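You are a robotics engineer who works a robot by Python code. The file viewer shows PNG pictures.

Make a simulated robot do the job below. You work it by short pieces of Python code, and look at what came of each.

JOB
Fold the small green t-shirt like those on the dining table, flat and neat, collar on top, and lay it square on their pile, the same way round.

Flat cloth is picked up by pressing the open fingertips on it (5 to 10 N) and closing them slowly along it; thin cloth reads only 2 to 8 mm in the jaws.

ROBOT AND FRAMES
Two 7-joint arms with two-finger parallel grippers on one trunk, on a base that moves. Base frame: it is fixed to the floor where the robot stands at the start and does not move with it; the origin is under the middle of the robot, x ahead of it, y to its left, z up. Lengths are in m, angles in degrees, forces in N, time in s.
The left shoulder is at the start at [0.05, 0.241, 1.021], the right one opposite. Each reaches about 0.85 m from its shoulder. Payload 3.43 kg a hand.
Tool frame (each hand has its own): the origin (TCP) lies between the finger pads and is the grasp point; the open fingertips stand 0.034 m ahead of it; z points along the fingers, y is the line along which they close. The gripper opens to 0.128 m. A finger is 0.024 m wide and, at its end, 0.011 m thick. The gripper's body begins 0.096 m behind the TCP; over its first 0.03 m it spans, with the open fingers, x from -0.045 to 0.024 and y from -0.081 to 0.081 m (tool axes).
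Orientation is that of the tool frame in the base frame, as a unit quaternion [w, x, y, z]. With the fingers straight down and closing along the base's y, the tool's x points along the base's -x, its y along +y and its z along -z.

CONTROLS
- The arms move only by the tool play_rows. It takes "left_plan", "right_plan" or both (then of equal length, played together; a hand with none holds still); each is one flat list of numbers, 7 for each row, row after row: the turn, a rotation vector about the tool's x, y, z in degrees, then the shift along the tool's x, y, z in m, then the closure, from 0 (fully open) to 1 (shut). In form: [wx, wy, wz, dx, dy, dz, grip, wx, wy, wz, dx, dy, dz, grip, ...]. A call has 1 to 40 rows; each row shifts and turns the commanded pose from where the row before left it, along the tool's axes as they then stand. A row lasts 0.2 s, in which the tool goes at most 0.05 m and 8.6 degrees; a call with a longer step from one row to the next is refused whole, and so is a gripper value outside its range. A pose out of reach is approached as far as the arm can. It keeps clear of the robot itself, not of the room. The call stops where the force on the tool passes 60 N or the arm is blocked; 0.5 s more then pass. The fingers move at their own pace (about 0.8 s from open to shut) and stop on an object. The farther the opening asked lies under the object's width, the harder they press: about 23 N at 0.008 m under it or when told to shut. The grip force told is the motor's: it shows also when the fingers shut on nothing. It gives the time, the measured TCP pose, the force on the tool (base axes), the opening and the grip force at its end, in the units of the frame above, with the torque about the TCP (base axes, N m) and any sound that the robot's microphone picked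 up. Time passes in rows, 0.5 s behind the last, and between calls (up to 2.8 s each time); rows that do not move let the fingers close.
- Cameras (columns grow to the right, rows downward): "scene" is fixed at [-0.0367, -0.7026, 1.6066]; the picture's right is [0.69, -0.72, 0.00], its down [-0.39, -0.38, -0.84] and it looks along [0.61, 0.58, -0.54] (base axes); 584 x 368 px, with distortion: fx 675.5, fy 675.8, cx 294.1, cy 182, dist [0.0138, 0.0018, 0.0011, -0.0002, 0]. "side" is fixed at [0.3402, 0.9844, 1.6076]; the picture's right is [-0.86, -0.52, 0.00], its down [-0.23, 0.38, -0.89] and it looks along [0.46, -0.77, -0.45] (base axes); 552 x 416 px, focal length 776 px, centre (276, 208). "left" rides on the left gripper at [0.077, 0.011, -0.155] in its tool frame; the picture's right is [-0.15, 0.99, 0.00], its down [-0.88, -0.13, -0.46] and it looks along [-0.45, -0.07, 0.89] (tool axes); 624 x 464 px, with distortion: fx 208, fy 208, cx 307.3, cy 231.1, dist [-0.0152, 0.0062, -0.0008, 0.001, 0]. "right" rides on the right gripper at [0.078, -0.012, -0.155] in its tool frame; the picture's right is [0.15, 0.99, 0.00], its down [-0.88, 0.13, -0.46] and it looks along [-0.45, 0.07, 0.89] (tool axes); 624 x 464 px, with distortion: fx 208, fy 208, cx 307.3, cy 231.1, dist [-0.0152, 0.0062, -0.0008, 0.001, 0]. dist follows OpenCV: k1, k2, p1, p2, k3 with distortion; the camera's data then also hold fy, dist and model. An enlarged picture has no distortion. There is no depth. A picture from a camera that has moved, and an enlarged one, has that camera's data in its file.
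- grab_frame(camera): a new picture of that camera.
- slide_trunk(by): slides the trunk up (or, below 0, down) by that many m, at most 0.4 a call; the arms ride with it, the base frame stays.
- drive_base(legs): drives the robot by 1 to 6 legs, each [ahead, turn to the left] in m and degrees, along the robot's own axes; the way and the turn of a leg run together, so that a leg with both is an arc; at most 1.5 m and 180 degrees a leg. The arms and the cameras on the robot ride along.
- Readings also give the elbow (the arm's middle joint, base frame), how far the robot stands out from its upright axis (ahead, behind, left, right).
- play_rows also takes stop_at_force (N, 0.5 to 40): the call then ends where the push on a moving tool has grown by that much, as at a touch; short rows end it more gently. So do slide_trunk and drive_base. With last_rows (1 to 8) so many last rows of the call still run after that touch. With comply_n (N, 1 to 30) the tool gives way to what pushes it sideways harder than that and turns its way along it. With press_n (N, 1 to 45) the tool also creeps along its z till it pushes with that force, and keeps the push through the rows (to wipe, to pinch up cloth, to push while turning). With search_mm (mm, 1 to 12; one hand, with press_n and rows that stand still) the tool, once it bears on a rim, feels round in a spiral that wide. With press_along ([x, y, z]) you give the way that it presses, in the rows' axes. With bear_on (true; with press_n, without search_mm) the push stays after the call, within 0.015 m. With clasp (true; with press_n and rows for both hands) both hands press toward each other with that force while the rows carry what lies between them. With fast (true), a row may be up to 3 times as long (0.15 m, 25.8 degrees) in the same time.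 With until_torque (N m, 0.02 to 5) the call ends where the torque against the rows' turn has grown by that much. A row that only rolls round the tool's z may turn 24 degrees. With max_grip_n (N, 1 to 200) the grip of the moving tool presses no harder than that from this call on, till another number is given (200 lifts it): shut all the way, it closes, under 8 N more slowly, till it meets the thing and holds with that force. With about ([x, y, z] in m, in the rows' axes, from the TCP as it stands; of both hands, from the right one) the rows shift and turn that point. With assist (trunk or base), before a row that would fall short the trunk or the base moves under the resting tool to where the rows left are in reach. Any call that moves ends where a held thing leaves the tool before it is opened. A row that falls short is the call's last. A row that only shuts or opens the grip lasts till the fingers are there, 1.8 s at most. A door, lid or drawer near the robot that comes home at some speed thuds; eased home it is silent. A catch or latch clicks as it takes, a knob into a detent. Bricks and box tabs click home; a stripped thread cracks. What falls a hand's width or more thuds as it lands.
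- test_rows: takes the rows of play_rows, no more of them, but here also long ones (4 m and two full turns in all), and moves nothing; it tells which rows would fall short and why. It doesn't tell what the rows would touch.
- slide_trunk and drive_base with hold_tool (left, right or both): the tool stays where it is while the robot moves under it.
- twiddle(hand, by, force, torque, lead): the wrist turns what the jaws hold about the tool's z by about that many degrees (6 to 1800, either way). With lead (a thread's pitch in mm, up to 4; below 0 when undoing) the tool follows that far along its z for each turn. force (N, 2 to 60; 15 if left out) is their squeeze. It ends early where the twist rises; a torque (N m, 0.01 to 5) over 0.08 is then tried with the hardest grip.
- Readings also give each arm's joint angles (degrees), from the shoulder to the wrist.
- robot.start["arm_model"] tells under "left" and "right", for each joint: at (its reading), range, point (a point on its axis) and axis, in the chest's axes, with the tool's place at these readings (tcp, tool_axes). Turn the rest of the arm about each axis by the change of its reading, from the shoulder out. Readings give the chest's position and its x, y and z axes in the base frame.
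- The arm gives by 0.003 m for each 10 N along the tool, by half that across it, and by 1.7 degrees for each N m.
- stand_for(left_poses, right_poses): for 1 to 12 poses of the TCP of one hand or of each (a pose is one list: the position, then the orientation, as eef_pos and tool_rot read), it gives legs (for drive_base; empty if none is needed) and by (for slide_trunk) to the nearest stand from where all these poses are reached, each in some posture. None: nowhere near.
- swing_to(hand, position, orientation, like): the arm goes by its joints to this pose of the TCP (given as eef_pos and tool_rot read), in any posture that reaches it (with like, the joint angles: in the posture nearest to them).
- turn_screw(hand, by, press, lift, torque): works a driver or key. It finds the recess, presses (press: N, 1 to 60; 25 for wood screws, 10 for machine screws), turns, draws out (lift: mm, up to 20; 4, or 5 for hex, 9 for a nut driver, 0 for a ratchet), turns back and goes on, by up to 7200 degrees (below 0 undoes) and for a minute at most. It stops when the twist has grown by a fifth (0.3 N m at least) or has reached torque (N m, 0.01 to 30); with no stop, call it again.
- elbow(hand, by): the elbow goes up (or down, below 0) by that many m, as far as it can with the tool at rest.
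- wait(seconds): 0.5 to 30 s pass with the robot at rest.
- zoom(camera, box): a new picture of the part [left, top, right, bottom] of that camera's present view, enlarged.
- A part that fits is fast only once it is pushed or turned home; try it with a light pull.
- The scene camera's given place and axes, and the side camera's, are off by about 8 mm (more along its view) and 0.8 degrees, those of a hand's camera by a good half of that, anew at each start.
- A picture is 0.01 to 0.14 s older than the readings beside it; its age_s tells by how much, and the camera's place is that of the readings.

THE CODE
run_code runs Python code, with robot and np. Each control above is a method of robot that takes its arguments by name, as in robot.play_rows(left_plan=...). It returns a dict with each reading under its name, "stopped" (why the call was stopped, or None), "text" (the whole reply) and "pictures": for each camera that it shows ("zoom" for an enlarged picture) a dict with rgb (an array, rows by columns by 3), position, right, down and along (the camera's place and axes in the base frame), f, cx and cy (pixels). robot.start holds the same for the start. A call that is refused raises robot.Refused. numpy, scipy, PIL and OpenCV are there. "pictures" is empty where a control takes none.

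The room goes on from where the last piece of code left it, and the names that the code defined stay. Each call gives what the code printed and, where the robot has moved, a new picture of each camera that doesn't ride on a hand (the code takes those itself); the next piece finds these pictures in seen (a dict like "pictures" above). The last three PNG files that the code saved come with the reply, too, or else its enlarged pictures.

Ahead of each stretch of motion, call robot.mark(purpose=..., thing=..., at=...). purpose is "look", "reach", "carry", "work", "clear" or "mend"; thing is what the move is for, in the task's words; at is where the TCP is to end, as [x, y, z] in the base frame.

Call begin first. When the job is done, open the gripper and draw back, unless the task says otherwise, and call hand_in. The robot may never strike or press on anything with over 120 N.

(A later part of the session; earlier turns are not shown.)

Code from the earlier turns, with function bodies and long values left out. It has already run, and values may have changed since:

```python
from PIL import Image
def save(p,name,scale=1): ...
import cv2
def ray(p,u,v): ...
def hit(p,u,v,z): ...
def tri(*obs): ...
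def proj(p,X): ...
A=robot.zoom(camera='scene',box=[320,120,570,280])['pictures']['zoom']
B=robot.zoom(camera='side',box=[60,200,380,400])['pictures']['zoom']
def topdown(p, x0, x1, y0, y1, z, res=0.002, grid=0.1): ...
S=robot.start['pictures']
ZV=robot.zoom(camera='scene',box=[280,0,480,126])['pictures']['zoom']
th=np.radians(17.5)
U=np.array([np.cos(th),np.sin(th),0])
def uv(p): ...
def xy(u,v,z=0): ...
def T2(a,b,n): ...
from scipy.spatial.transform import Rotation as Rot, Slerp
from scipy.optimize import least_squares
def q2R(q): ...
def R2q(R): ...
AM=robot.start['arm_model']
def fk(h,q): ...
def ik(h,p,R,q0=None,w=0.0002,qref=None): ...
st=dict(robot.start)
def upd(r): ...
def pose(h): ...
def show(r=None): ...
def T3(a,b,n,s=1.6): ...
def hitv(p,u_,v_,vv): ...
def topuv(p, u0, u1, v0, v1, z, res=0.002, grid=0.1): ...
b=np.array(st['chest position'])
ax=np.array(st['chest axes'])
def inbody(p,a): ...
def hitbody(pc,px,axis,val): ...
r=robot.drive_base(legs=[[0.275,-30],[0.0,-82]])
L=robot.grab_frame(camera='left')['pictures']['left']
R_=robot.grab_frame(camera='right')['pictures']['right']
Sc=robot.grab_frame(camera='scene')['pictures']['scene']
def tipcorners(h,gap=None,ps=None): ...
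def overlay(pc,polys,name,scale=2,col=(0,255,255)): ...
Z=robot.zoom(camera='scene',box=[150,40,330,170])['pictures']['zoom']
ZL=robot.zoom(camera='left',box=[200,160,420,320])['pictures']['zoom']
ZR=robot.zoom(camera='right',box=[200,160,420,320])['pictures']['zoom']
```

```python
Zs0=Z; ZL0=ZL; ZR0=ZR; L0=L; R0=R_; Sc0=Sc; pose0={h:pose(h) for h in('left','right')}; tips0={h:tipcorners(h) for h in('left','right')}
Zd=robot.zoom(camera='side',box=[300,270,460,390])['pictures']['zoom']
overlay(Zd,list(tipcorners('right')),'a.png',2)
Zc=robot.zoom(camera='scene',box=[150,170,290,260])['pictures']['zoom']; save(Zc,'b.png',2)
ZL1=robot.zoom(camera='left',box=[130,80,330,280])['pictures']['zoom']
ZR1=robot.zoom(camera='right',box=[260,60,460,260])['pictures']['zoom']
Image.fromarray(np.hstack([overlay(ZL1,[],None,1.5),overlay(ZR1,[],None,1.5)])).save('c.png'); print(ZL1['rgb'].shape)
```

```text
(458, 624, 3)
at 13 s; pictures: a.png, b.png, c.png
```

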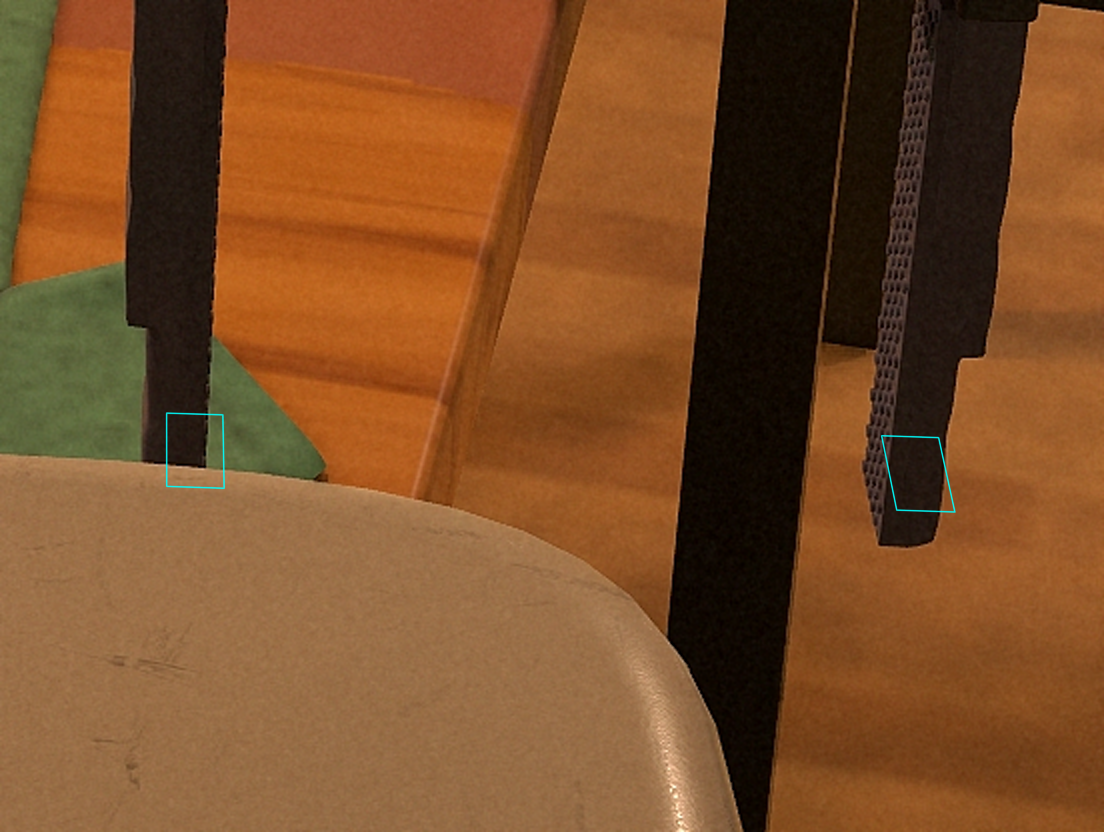

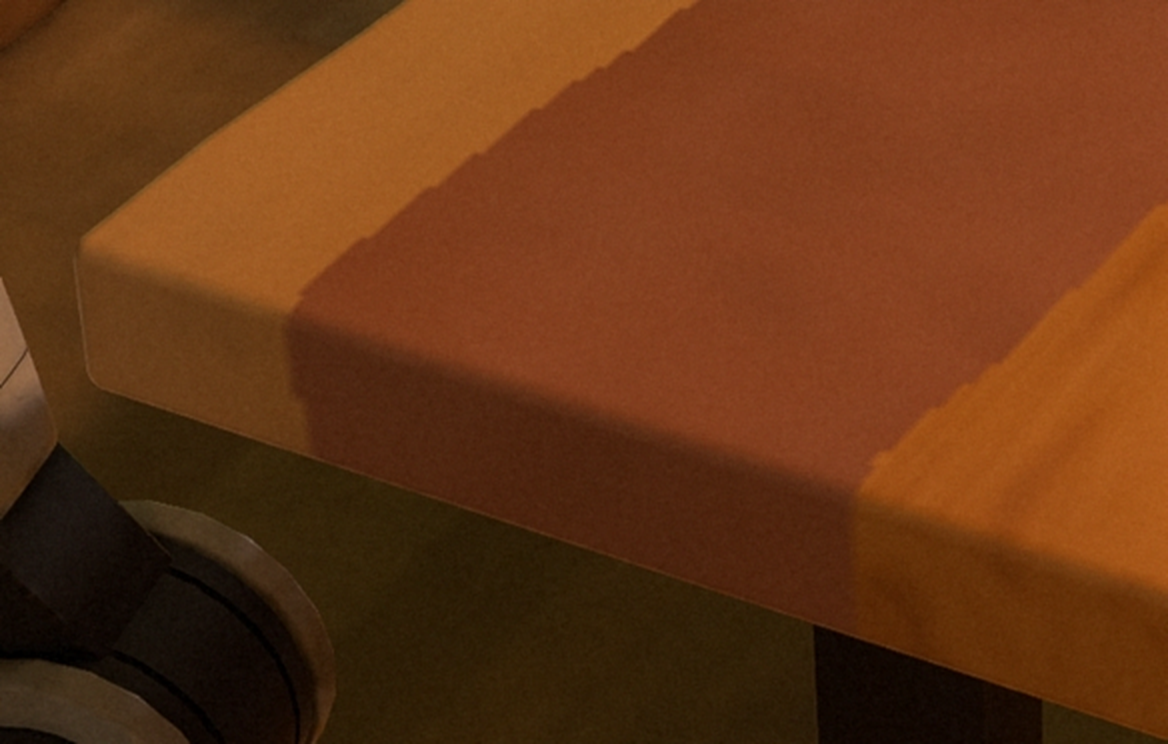

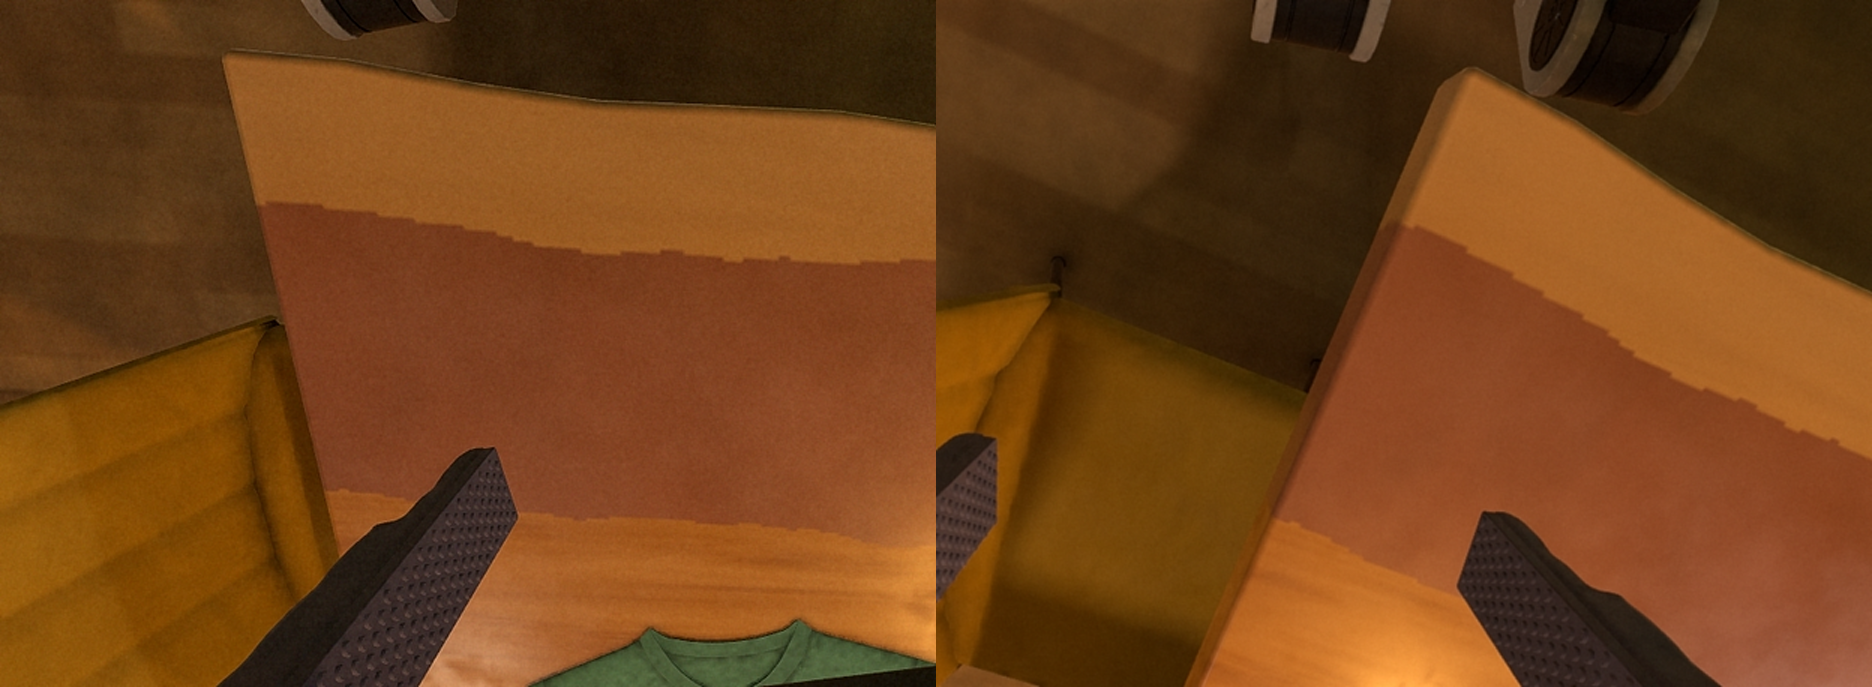

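```python
CORR={c:np.zeros(6) for c in('scene','side','left','right')}
def corr(p,c,x=None):
    x=CORR[c] if x is None else x
    M=np.array([p['right'],p['down'],p['along']],float).T
    u_,_,vt=np.linalg.svd(M); M=u_@vt
    M2=M@Rot.from_rotvec(x[3:]).as_matrix()
    q=dict(p); q['position']=np.array(p['position'])+M@x[:3]; q['right'],q['down'],q['along']=M2.T
    return q
def px(a,s): return (np.array(a,float)+0.5)/s-0.5
# fixed-point observations: (cam, picture, pixel, X, sigma in rad)
tl,tr=tips0['left'],tips0['right']
FO=[('scene',Zs0,px((485,581),2.5),tr[1][1],6e-4),('scene',Zs0,px((565,589),2.5),tr[1][0],6e-4),
('scene',Zs0,px((871,142),2.5),tl[1][1],6e-4),('scene',Zs0,px((937,147),2.5),tl[1][0],6e-4),
('scene',Zs0,px((382,823),2.5),tr[0][0],1e-3),('scene',Zs0,px((815,304),2.5),tl[0][0],1e-3),
('side',Zd,px((879,545),2),tr[0][1],8e-4),('side',Zd,px((864,468),2),tr[0][0],8e-4),
('left',ZL0,px((171,232),1.6),tl[0][1],3e-3),('left',ZL0,px((201,325),1.6),tl[0][0],3e-3),('left',ZL0,px((765,144),1.6),tl[1][1],3e-3),('left',ZL0,px((766,245),1.6),tl[1][0],3e-3),
('right',ZR0,px((188,128),1.6),tr[0][1],3e-3),('right',ZR0,px((189,230),1.6),tr[0][0],6e-3),('right',ZR0,px((830,226),1.6),tr[1][1],3e-3),('right',ZR0,px((796,325),1.6),tr[1][0],3e-3)]
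# shared points: name, dz over table, dz sigma, observations
SP=[('col_near',0.004,0.003,[('left',ZL0,px((375,471),1.6),2e-3),('right',ZR0,px((848,518),1.6),2e-3),('scene',A,px((86,328),2),1e-3),('side',B,px((574,660),2),1e-3)]),
('col_far',0.004,0.003,[('left',ZL0,px((572,460),1.6),2e-3),('scene',A,px((146,217),2),1e-3),('side',B,px((362,641),2),1e-3)]),
('tcorner',-0.001,0.002,[('left',ZL1,px((224,54),1.5),3e-3),('right',ZR1,px((1472-936,68),1.5),3e-3),('scene',Zc,px((80,243),2),1e-3)]),
('st1',0,0.001,[('left',ZL1,px((266,202),1.5),2e-3),('right',ZR1,px((1414-936,225),1.5),2e-3),('scene',Zc,px((298,295),2),1e-3)]),
('st2',0,0.001,[('left',ZL1,px((328,491),1.5),3e-3),('right',ZR1,px((1277-936,520),1.5),3e-3),('scene',Zc,px((860,490),2),1.5e-3)]),
('st3',0,0.001,[('left',ZL1,px((784,256),1.5),2e-3),('right',ZR1,px((1834-936,438),1.5),2e-3)]),
('st4',0,0.001,[('left',ZL1,px((662,250),1.5),2e-3),('right',ZR1,px((1740-936,398),1.5),2e-3)]),
('print',0.004,0.002,[('scene',A,px((449,336),2),7e-4),('side',B,px((542,462),2),7e-4)]),
('hem_far',0.002,0.002,[('scene',A,px((1060,267),2),1.5e-3),('side',B,px((372,208),2),1.5e-3)]),
('hem_near',0.002,0.002,[('scene',A,px((1029,663),2),1.5e-3),('side',B,px((872,244),2),1.5e-3)]),
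('slv_nb',0.003,0.002,[('scene',A,px((434,585),2),1.5e-3),('side',B,px((905,457),2),1.5e-3)]),
('slv_fb',0.003,0.002,[('scene',A,px((583,142),2),1.5e-3),('side',B,px((198,401),2),1.5e-3)])]
CAMS=['scene','side','left','right']
def angerr(p,pxl,X):
    o,d=ray(p,*pxl); w=X-o; w=w/np.linalg.norm(w); e=w-d
    return np.array([e@p['right'],e@p['down']])
ZTprior=[0.76,0.02]
def BA():
    X0=[tri(*[(corr(o[1],o[0]),*o[2]) for o in s[3]])[0] for s in SP]
    def f(x):
        cs={c:x[6*i:6*i+6] for i,c in enumerate(CAMS)}; zt=x[24]; out=[[(zt-ZTprior[0])/ZTprior[1]]]
        for c in CAMS:
            k=1 if c in('scene','side') else 0.55
            out.append(cs[c]/(k*np.array([0.007,0.007,0.012,0.012,0.012,0.012])))
        for c,p,a,X,s in FO: out.append(angerr(corr(p,c,cs[c]),a,X)/s)
        for i,s in enumerate(SP):
            X=x[25+3*i:28+3*i]
            out.append([(X[2]-zt-s[1])/s[2]])
            for c,p,a,sg in s[3]: out.append(angerr(corr(p,c,cs[c]),a,X)/sg)
        return np.concatenate(out)
    r=least_squares(f,np.r_[np.concatenate([CORR[c] for c in CAMS]),0.76,np.concatenate(X0)],loss='soft_l1')
    for i,c in enumerate(CAMS): CORR[c]=r.x[6*i:6*i+6]; print(c,CORR[c][:3],np.degrees(CORR[c][3:]))
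    print('table',r.x[24],'rms',np.sqrt(np.mean(r.fun**2)),'max',np.abs(r.fun).max())
    return r.x[24],{s[0]:r.x[25+3*i:28+3*i] for i,s in enumerate(SP)}
ZT,PT=BA()
for k,v in PT.items(): print(k,uv(v))
Image.fromarray(np.hstack([topuv(corr(p,c),0.65,1.55,-0.35,0.25,ZT,0.0015,0.1) for p,c in ((L,'left'),(R_,'right'),(Sc,'scene'))])).save('c.png')
Image.fromarray(np.hstack([topuv(corr(p,c),0.72,1.32,-0.7,-0.12,ZT+0.003,0.0007,0.05) for p,c in ((A,'scene'),(B,'side'))])).save('b.png')
print('vase',uv(tri((corr(L,'left'),770/1.6,357/1.6),(corr(ZV,'scene'),525/2.5,735/2.5))[0]),uv(hit(corr(ZV,'scene'),530/2.5,735/2.5,ZT+0.015)))
```

```text
scene [ 0.0043 -0.0018 -0.0065] [-0.069   0.7339  0.2217]
side [ 0.0016 -0.0023  0.005 ] [ 0.1139  0.0804 -0.3778]
left [ 0.0045  0.0014 -0.0009] [-0.3316 -0.2138  0.2548]
right [-0.0058  0.0024  0.0146] [-0.2764  0.5461 -0.0792]
table 0.7584910710866752 rms 0.5203759097154991 max 2.2164213106855026
col_near [ 0.9535 -0.2026  0.76  ]
col_far [ 1.0615 -0.1909  0.7608]
tcorner [0.7477 0.1432 0.758 ]
st1 [0.7509 0.075  0.7588]
st2 [ 0.7433 -0.0996  0.7583]
st3 [1.0351 0.056  0.7584]
st4 [0.9667 0.057  0.7585]
print [ 1.0215 -0.3657  0.762 ]
hem_far [ 1.2204 -0.6248  0.7604]
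hem_near [ 0.8907 -0.6592  0.7603]
slv_nb [ 0.8257 -0.4187  0.7628]
slv_fb [ 1.2338 -0.3757  0.762 ]
vase [ 1.3851 -0.0694  0.7729] [ 1.3789 -0.0717  0.7735]
at 13 s; pictures: c.png, b.png
```

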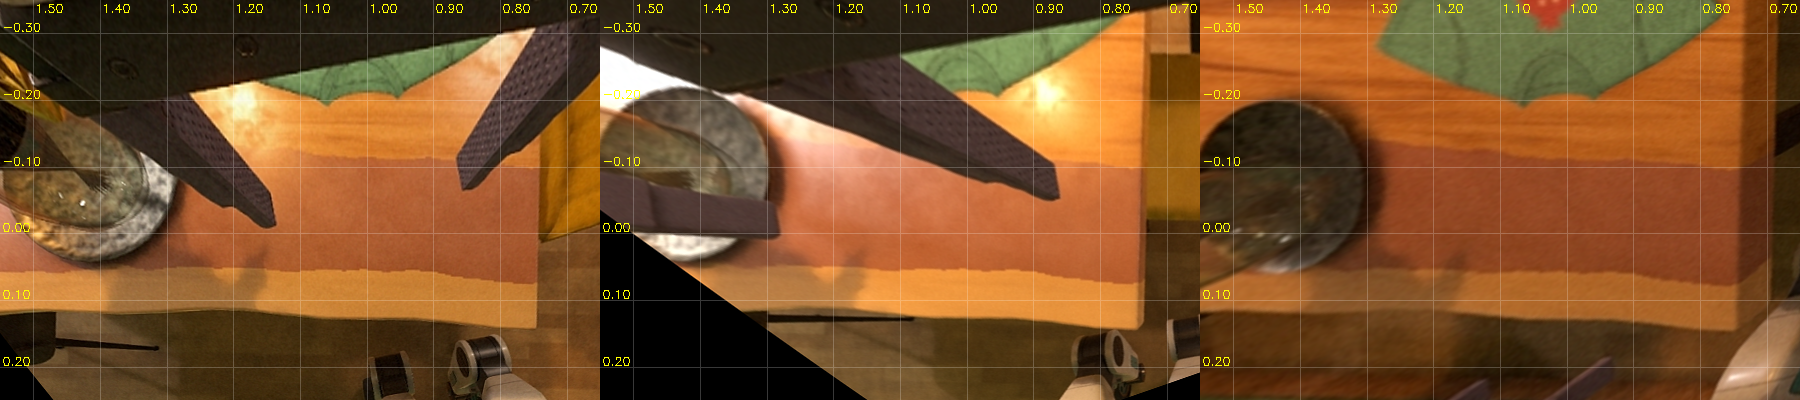

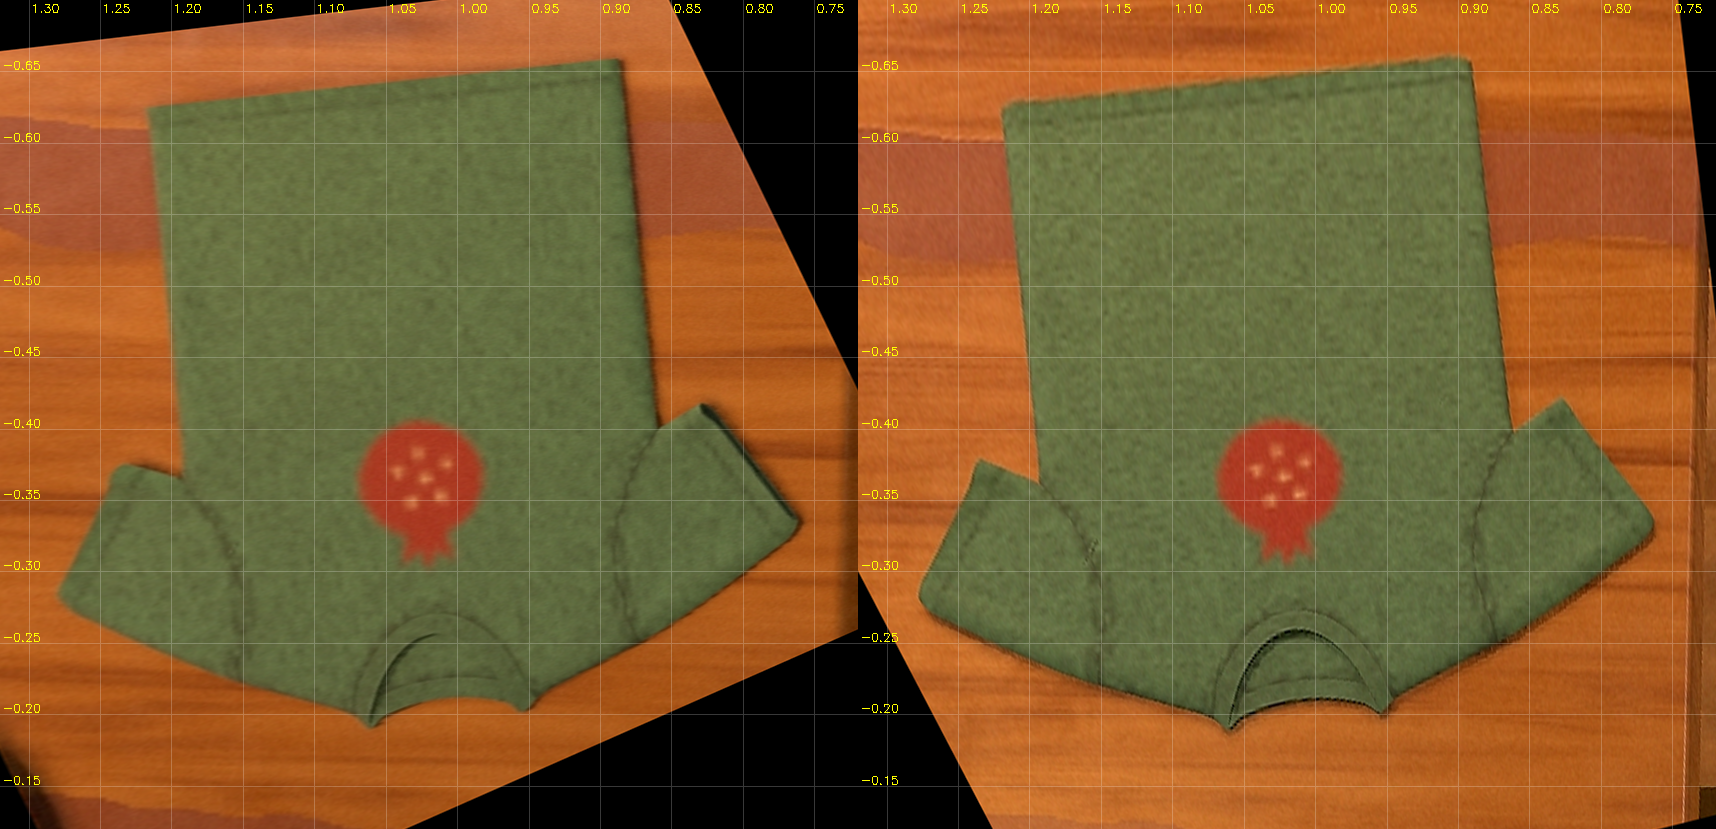

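```python
VASE=xy(1.382,-0.07)
def ori(yaw,pitch=0,roll=0):
    # yaw: room heading of the tool's -x (camera is on the opposite side); pitch>0: fingers point toward -x tool; roll>0: fingers point toward +y tool
    a=np.radians(yaw)+th; f=np.array([np.cos(a),np.sin(a),0]); l=np.array([-np.sin(a),np.cos(a),0])
    R=np.array([-f,l,[0,0,-1]]).T
    return R@Rot.from_euler('x',-roll,degrees=True).as_matrix()@Rot.from_euler('y',-pitch,degrees=True).as_matrix()
def stand(u=None,v=None,hd=None,z=None):
    if u is None: return np.array(st['chest position']),np.array(st['chest axes'])
    a=np.radians(hd)+th
    return xy(u,v,z),np.array([[np.cos(a),np.sin(a),0],[-np.sin(a),np.cos(a),0],[0,0,1]])
def segd(a,b,c):
    t=np.clip((c-a)@(b-a)/((b-a)@(b-a)),0,1); return np.linalg.norm(a+t*(b-a)-c)
def chk(h,p,R,sd,q0=None,name=''):
    c,ax=sd; q,e,ea=ik(h,ax@(p-c),ax@R,q0)
    pts=fk(h,q)[2]@ax+c
    d=min(segd(pts[1][:2],pts[3][:2],VASE[:2]),segd(pts[3][:2],pts[5][:2],VASE[:2]))
    print(name,h,'err %.3f %.1f'%(e,ea),'q',np.round(q),'elb',uv(pts[3]).round(3),'wr body',(ax@(pts[5]-c)).round(3),'vase %.3f'%d)
    return q
print('belly',hitbody(corr(Sc,'scene'),(345/2.5,262/2.5),1,0.10) if False else '')
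b=np.array(st['chest position']); ax=np.array(st['chest axes'])
print('belly corner',hitbody(corr(Sc,'scene'),(345/2.5,262/2.5),1,0.10),hitbody(corr(Sc,'scene'),(345/2.5,262/2.5),1,0.13))
SA=stand(0.80,0.313,-79.8,1.10)
for h,(u_,v_) in (('left',(1.158,-0.25)),('right',(0.872,-0.28))):
    for dy in(90,-90):
        q=AM[h]['at']
        for k in (0.33,0.66): q,_,_=ik(h,SA[1]@(xy(u_,v_+0.1*(1-k),0.9)-SA[0]),SA[1]@ori(-83.8+dy*k),q)
        q=chk(h,xy(u_,v_,ZT+0.036),ori(-83.8+dy),SA,q,'pinch %d'%dy)
        u2=0.98+(0.145 if h=='left' else -0.145)
        q=chk(h,xy(u2,-0.1,1.05),ori(-90+dy),SA,q,'  mid')
        q=chk(h,xy(u2,0.07,1.18),ori(-90+dy),SA,q,'  hang')
        q=chk(h,xy(u2,-0.30,0.81),ori(-90+dy),SA,q,'  laid')
```

```text
belly 
belly corner [0.1327 0.1    0.8905] [0.1158 0.13   0.8739]
pinch 90 left err 0.000 0.0 q [  90.   24. -108.   49.  -78.   77.  -71.] elb [1.206 0.04  1.095] wr body [ 0.617  0.253 -0.07 ] vase 0.192
  mid left err 0.000 0.0 q [121.  45. -99.  92. -68. 102. -53.] elb [1.285 0.145 1.215] wr body [0.464 0.247 0.186] vase 0.199
  hang left err 0.000 0.0 q [ 164.   53. -119.  105.  -41.  112.  -50.] elb [1.291 0.286 1.29 ] wr body [0.297 0.277 0.316] vase 0.289
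  laid left err 0.001 0.4 q [  88.    1. -128.    9.  -52.   82.  -94.] elb [ 1.088 -0.     1.075] wr body [ 0.658  0.211 -0.054] vase 0.283
pinch -90 left err 0.046 35.1 q [ 110.   29. -144.   98. -121.   39. -169.] elb [1.23  0.069 1.18 ] wr body [ 0.459  0.214 -0.126] vase 0.206
  mid left err 0.076 42.2 q [ 157.   30. -144.  135.  -94.   54. -169.] elb [1.212 0.215 1.346] wr body [0.299 0.173 0.081] vase 0.326
  hang left err 0.098 26.3 q [ 126.   54.  -63.  125.  -44.  112. -169.] elb [1.31  0.197 1.223] wr body [0.21  0.221 0.274] vase 0.277
  laid left err 0.050 39.5 q [ 109.   24. -144.   93. -124.   33. -169.] elb [1.207 0.053 1.181] wr body [ 0.48   0.195 -0.124] vase 0.214
pinch 90 right err 0.036 25.9 q [ 111.    1. -141.   86.  -90.   37. -169.] elb [ 0.633 -0.067  1.198] wr body [ 0.466 -0.043 -0.102] vase 0.548
  mid right err 0.016 6.8 q [ 100.   16.  -68.   97.  -79.  112. -169.] elb [ 0.556 -0.083  1.162] wr body [ 0.386 -0.037  0.183] vase 0.550
  hang right err 0.000 0.0 q [ 127.   10.  -65.   96.  -47.  112. -157.] elb [ 0.578 -0.024  1.291] wr body [ 0.245 -0.009  0.316] vase 0.565
  laid right err 0.036 25.6 q [ 111.    7. -137.   86.  -90.   44. -169.] elb [ 0.599 -0.073  1.195] wr body [ 0.482 -0.068 -0.084] vase 0.573
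pinch -90 right err 0.000 0.0 q [  90.   -3. -112.   39.  -73.   77.  -46.] elb [ 0.66  -0.077  1.094] wr body [ 0.596 -0.034 -0.07 ] vase 0.552
  mid right err 0.000 0.0 q [ 125.   18. -100.   91.  -57.   91.   -9.] elb [ 0.541 -0.037  1.271] wr body [ 0.413 -0.039  0.186] vase 0.548
  hang right err 0.000 0.0 q [145.  15. -86.  96. -35.  99.   8.] elb [0.543 0.039 1.35 ] wr body [ 0.245 -0.009  0.316] vase 0.565
  laid right err 0.000 0.0 q [  94.    1. -117.   40.  -66.   76.  -44.] elb [ 0.638 -0.082  1.111] wr body [ 0.609 -0.074 -0.054] vase 0.593
at 13 s; pictures: none, as the robot has not moved
```

```python
F1=robot.zoom(camera='side',box=[0,170,150,330])['pictures']['zoom']
F2=robot.zoom(camera='scene',box=[295,0,425,85])['pictures']['zoom']
F3=robot.zoom(camera='left',box=[430,200,624,464])['pictures']['zoom']
def ring(r,z,c=VASE): 
    a=np.linspace(0,2*np.pi,60); return np.c_[c[0]+r*np.cos(a),c[1]+r*np.sin(a),np.full(60,z)]
rings=[ring(0.125,0.95),ring(0.14,1.05),ring(0.12,1.13)]
overlay(corr(F1,'side'),rings,'a.png',2);overlay(corr(F2,'scene'),rings,'b.png',2);overlay(corr(F3,'left'),rings,'c.png',2)
```

```text
at 13 s; pictures: a.png, b.png, c.png
```

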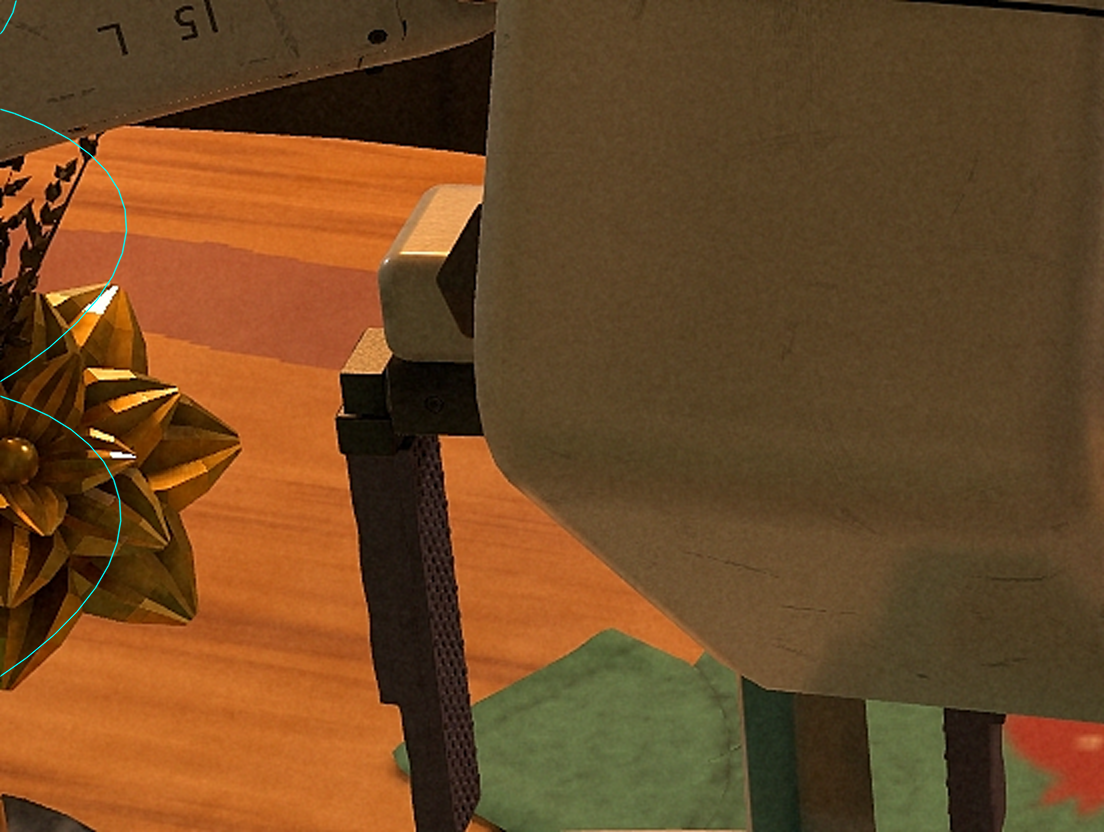

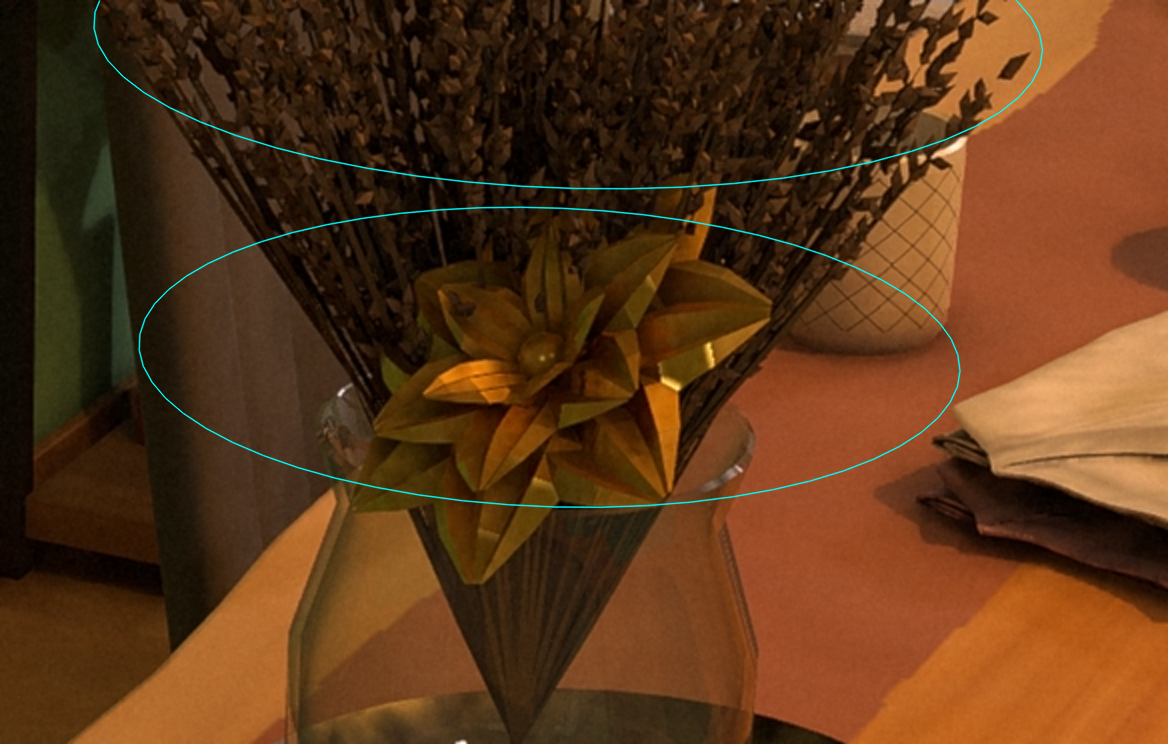

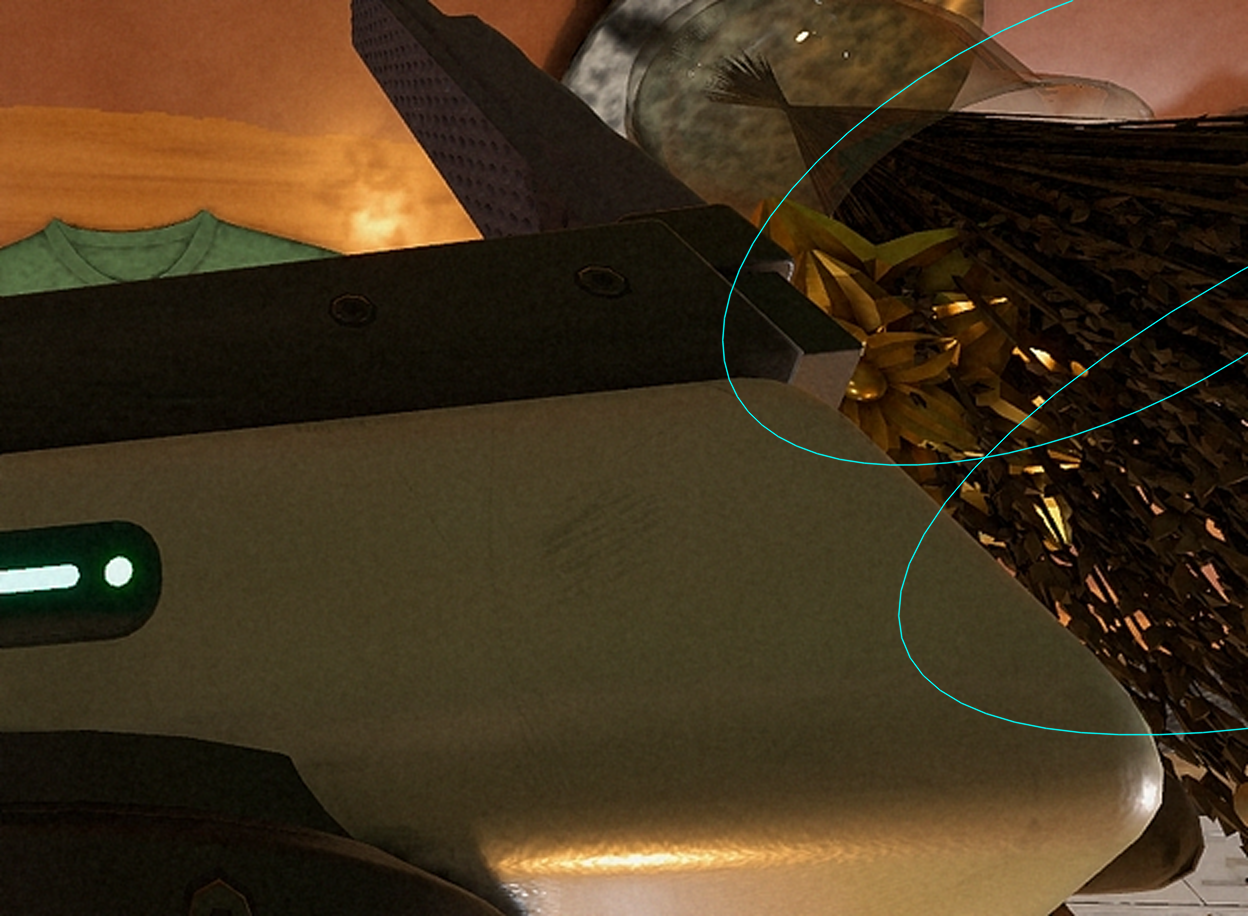

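```python
f1,f2,f3=corr(F1,'side'),corr(F2,'scene'),corr(F3,'left')
x,e=tri((f1,*px((15,462),2)),(f2,*px((540,352),2)),(f3,*px((863,382),2)));print('centre',uv(x),e)
for a in [(241,443),(193,622),(116,286),(5,689),(179,391)]:
    for b_ in [(668,495),(478,584),(772,312),(352,512),(677,236),(648,385)]:
        x,e=tri((f1,*px(a,2)),(f2,*px(b_,2)))
        if e[0]<0.003: print(a,b_,uv(x),e)
```

```text
centre [ 1.2872 -0.1018  0.9858] [0.0016, 0.0012, 0.0006]
(241, 443) (668, 495) [ 1.2442 -0.158   0.9674] [0.0016, 0.0016]
(193, 622) (478, 584) [ 1.2366 -0.1055  0.934 ] [0.0013, 0.0013]
(193, 622) (352, 512) [ 1.2159 -0.0738  0.9573] [0.0019, 0.0019]
(116, 286) (772, 312) [ 1.2881 -0.1708  1.0098] [0.0002, 0.0002]
(5, 689) (478, 584) [ 1.2919 -0.0856  0.911 ] [0.0008, 0.0008]
(5, 689) (352, 512) [ 1.2686 -0.0535  0.9359] [0.0001, 0.0001]
(179, 391) (648, 385) [ 1.2557 -0.1455  0.9927] [0.0028, 0.0028]
at 13 s; pictures: none, as the robot has not moved
```

```python
from scipy.interpolate import CubicSpline, PchipInterpolator
from scipy.spatial.transform import RotationSpline
GR={'left':0.0,'right':0.0}
def g2c(gap): return float(np.clip(1-gap/0.128,0,1))
def path(h,wps,n,ts=None,ease=True,start=None):
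    p0,R0=pose(h) if start is None else start[:2]
    Ps=np.array([p0]+[w[0] for w in wps]); Rs=[R0]+[w[1] for w in wps]; Gs=[GR[h] if start is None else start[2]]+[w[2] for w in wps]
    if ts is None:
        d=[max(np.linalg.norm(Ps[i+1]-Ps[i])/0.05,np.degrees(Rot.from_matrix(Rs[i].T@Rs[i+1]).magnitude())/8.6,1e-3) for i in range(len(wps))]
        ts=np.cumsum(d)/np.sum(d)
    ts=np.r_[0,ts]
    x=np.arange(1,n+1)/n
    if ease: x=0.5*x+0.5*(3*x**2-2*x**3)
    Pp=PchipInterpolator(ts,Ps)(x); Rr=Slerp(ts,Rot.from_matrix(Rs))(np.clip(x,0,ts[-1])).as_matrix(); Gg=np.interp(x,ts,Gs)
    return [(Pp[i],Rr[i],float(Gg[i])) for i in range(n)]
def torows(h,pl):
    p,R=pose(h); out=[]
    for P_,R_,g in pl:
        out+=list(np.degrees(Rot.from_matrix(R.T@R_).as_rotvec()))+list(R.T@(P_-p))+[g]; p,R=P_,R_
    return [float(v) for v in out]
def mx(rows):
    a=np.array(rows).reshape(-1,7); return round(float(np.linalg.norm(a[:,:3],axis=1).max()),1),round(float(np.linalg.norm(a[:,3:6],axis=1).max()),4)
def play(left=None,right=None,test=False,quiet=False,**kw):
    a={}
    if left is not None: a['left_plan']=torows('left',left)
    if right is not None: a['right_plan']=torows('right',right)
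    if test:
        print([mx(v) for v in a.values()],robot.test_rows(**a)['text']); return
    r=robot.play_rows(**a,**kw)
    if left is not None: GR['left']=left[-1][2]
    if right is not None: GR['right']=right[-1][2]
    upd(r)
    if not quiet: show()
    if 'sound' in r['text'] or r['stopped']: print(r['text'][-400:])
    return r
def cam(c): return corr(robot.grab_frame(camera=c)['pictures'][c],c)
def zoom(c,box): return corr(robot.zoom(camera=c,box=[int(b) for b in box])['pictures']['zoom'],c)
def zoomat(c,pts,m=10):
    w=proj(cam(c),np.array(pts)); H,W=S[c]['rgb'].shape[:2]
    return zoom(c,[max(0,w[:,0].min()-m),max(0,w[:,1].min()-m),min(W,w[:,0].max()+m),min(H,w[:,1].max()+m)])
PLs=(1.149,-0.252);PRs=(0.881,-0.281)
fw=np.array(st['chest axes'])[0]
g=g2c(0.04)
pl=path('left',[(xy(*PLs,0.93)-0.10*fw-0.02*U,ori(-83.8+90),g)],15)
pr=path('right',[(xy(*PRs,0.93)-0.10*fw,ori(-83.8-90),g)],15)
play(pl,pr,test=True)
robot.mark(purpose='reach',thing='green t-shirt',at=list(pl[-1][0]))
play(pl,pr)
```

```text
[(7.1, 0.0192), (7.8, 0.0215)] every row is in reach
t 16.4 stopped None base [0.6227, 0.6273, -62.3] uv [0.7825 0.411 ] chest z 1.1006 out [0.68, 0.28, 0.41, 0.3]
  left tcp uv [ 1.1104 -0.1543  0.9294] F [0.0, -0.3, 1.4] gap 0.0401 gf 0.1 elb uv [1.1769 0.1375 1.162 ] q [103.1, 22.3, -105.5, 50.9, -74.0, 89.9, -67.3]
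  right tcp uv [ 0.8622 -0.1829  0.9297] F [-1.6, 0.7, -1.0] gap 0.0401 gf 0.2 elb uv [0.6457 0.026  1.163 ] q [102.9, -3.9, -108.5, 37.3, -66.7, 89.0, -47.0]
at 16 s; pictures: scene, side
```

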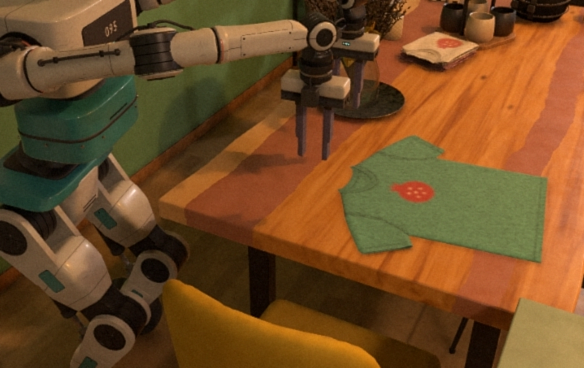

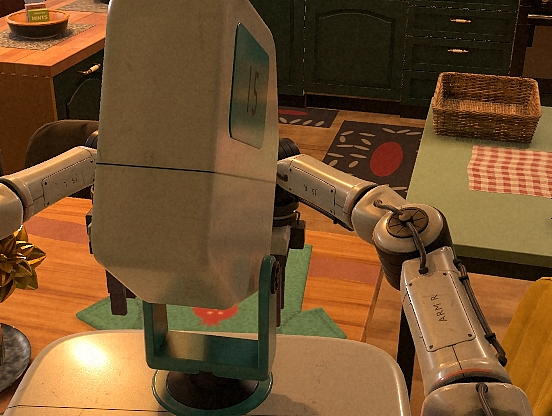

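```python
robot.mark(purpose='reach',thing='green t-shirt',at=list(xy(1.129,-0.252,0.93)))
r=robot.elbow(hand='left',by=0.08); show(r)
r=robot.drive_base(legs=[[0.098,0]]); show(r)
L=cam('left');R_=cam('right')
def foot(h,p,R,gap): 
    t=tipcorners(h,gap,(p,R)); return list(t)
tL=foot('left',xy(*PLs,ZT+0.037),ori(-83.8+90),0.04); tR=foot('right',xy(*PRs,ZT+0.037),ori(-83.8-90),0.04)
overlay(zoomat('left',np.vstack(tL),70),tL,'a.png',1.5);overlay(zoomat('right',np.vstack(tR),70),tR,'b.png',1.5)
```

```text
t 17.6 stopped None base [0.6227, 0.6273, -62.3] uv [0.7825 0.411 ] chest z 1.1011 out [0.68, 0.28, 0.38, 0.3]
  left tcp uv [ 1.1102 -0.154   0.9302] F [-0.5, -0.2, 1.5] gap 0.0401 gf 0.0 elb uv [1.142  0.1401 1.22  ] q [115.9, 14.6, -141.0, 51.4, -42.0, 77.0, -75.1]
  right tcp uv [ 0.8623 -0.1826  0.9301] F [-0.8, -0.9, -0.6] gap 0.0401 gf 0.0 elb uv [0.6457 0.026  1.164 ] q [103.0, -3.8, -108.5, 37.7, -66.7, 88.8, -46.9]
t 19.0 stopped None base [0.6702, 0.5419, -62.2] uv [0.8021 0.3153] chest z 1.101 out [0.68, 0.28, 0.38, 0.3]
  left tcp uv [ 1.1276 -0.2485  0.9293] F [1.3, -0.4, 0.5] gap 0.0401 gf 0.0 elb uv [1.1593 0.0455 1.219 ] q [115.9, 14.6, -140.8, 51.4, -42.2, 77.0, -75.0]
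  right tcp uv [ 0.8798 -0.2773  0.9295] F [0.3, -0.6, -0.9] gap 0.0401 gf 0.0 elb uv [ 0.6631 -0.0686  1.164 ] q [103.0, -3.8, -108.5, 37.7, -66.7, 88.8, -46.9]
at 19 s; pictures: scene, side, a.png, b.png
```

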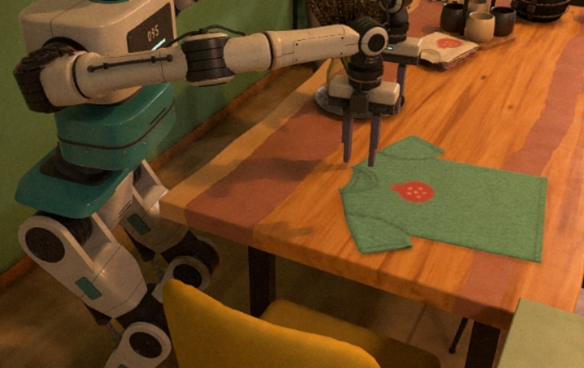

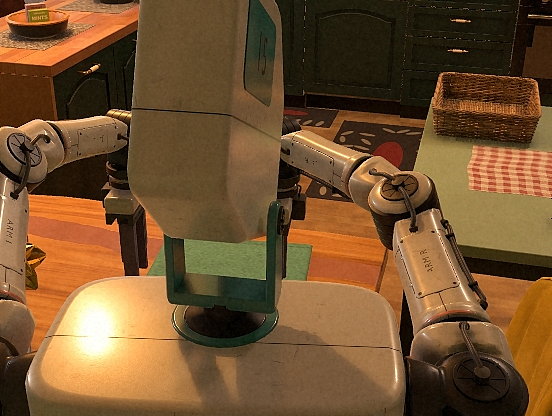

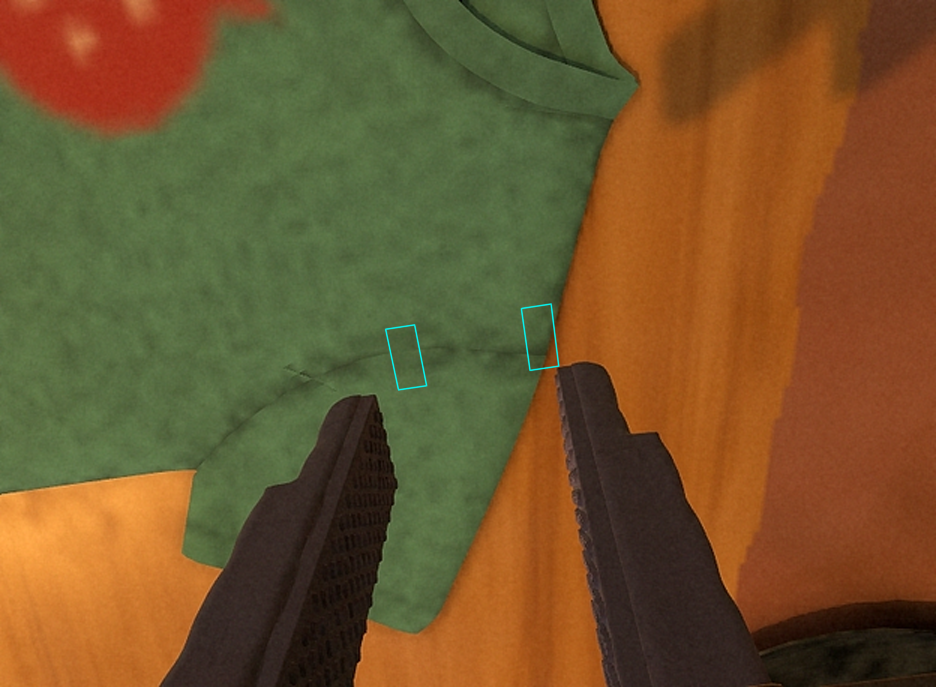

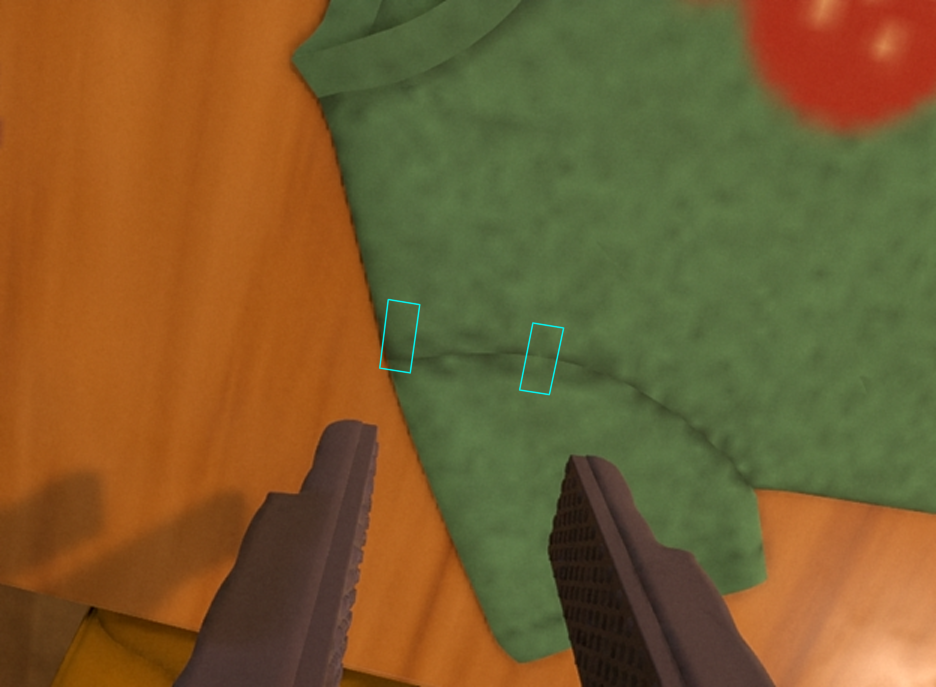

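```python
robot.mark(purpose='reach',thing='green t-shirt',at=list(xy(*PLs,ZT+0.036)))
g=g2c(0.04)
pl=path('left',[(xy(*PLs,ZT+0.034+0.008),ori(-83.8+90),g)],6)
pr=path('right',[(xy(*PRs,ZT+0.034+0.008),ori(-83.8-90),g)],6)
play(pl,pr,test=True)
play(pl,pr)
def still(h,gs): 
    p,R=pose(h); return [(p,R,float(g)) for g in gs]
def pinch(hs,gap,N=7,nw=5,nc=6):
    gs=[g2c(gap)]*nw+list(np.linspace(g2c(gap),1,nc+1)[1:])+[1.0]
    return play(**{h:still(h,gs) for h in hs},press_n=N)
robot.mark(purpose='work',thing='green t-shirt',at=list(xy(*PLs,ZT+0.035)))
r=pinch(['left','right'],0.04); print(r['text'][-300:])
L=zoom('left',[230,150,400,300]);R_=zoom('right',[220,150,390,300]); save(L,'a.png',1.4);save(R_,'b.png',1.4)
save(zoom('scene',[310,110,470,240]),'c.png',2)
```

```text
[(0.1, 0.0266), (0.1, 0.0263)] every row is in reach
t 20.8 stopped None base [0.6704, 0.5415, -62.2] uv [0.8022 0.3148] chest z 1.101 out [0.69, 0.28, 0.4, 0.3]
  left tcp uv [ 1.1488 -0.2525  0.8004] F [0.6, 0.1, 1.0] gap 0.0401 gf 0.0 elb uv [1.1855 0.032  1.123 ] q [96.4, 19.8, -124.2, 47.5, -62.8, 71.6, -72.9]
  right tcp uv [ 0.8809 -0.2816  0.8007] F [0.0, -1.1, -0.4] gap 0.0401 gf 0.1 elb uv [ 0.6723 -0.0725  1.095 ] q [90.2, -5.5, -112.4, 34.6, -71.0, 77.6, -48.0]
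t 30.0 stopped None base [0.6704, 0.5415, -62.2] uv [0.8022 0.3148] chest z 1.101 out [0.69, 0.28, 0.4, 0.3]
  left tcp uv [ 1.1484 -0.2528  0.7959] F [2.2, 0.4, 7.0] gap 0.0068 gf 2.8 elb uv [1.1867 0.0327 1.121 ] q [95.9, 20.1, -124.0, 48.0, -63.2, 70.4, -72.7]
  right tcp uv [ 0.8817 -0.2816  0.7963] F [0.0, -1.0, 6.9] gap 0.007 gf 3.8 elb uv [ 0.6726 -0.0716  1.092 ] q [89.8, -5.6, -112.6, 34.8, -71.6, 76.7, -47.2]
a turn about the tool's z of: [220.0, -120.0]
trunk travel left (down, up): [-0.272, 0.129]
robot x, y, heading: [0.6704, 0.5415, -62.2]
stands out: [0.69, 0.28, 0.4, 0.3]
chest position: [0.6659, 0.5397, 1.101]
chest axes: [[0.4683, -0.8836, 0.0013], [0.8836, 0.4683, 0.0002], [-0.0008, 0.001, 1.0]]
at 30 s; pictures: scene, side, a.png, b.png, c.png
```

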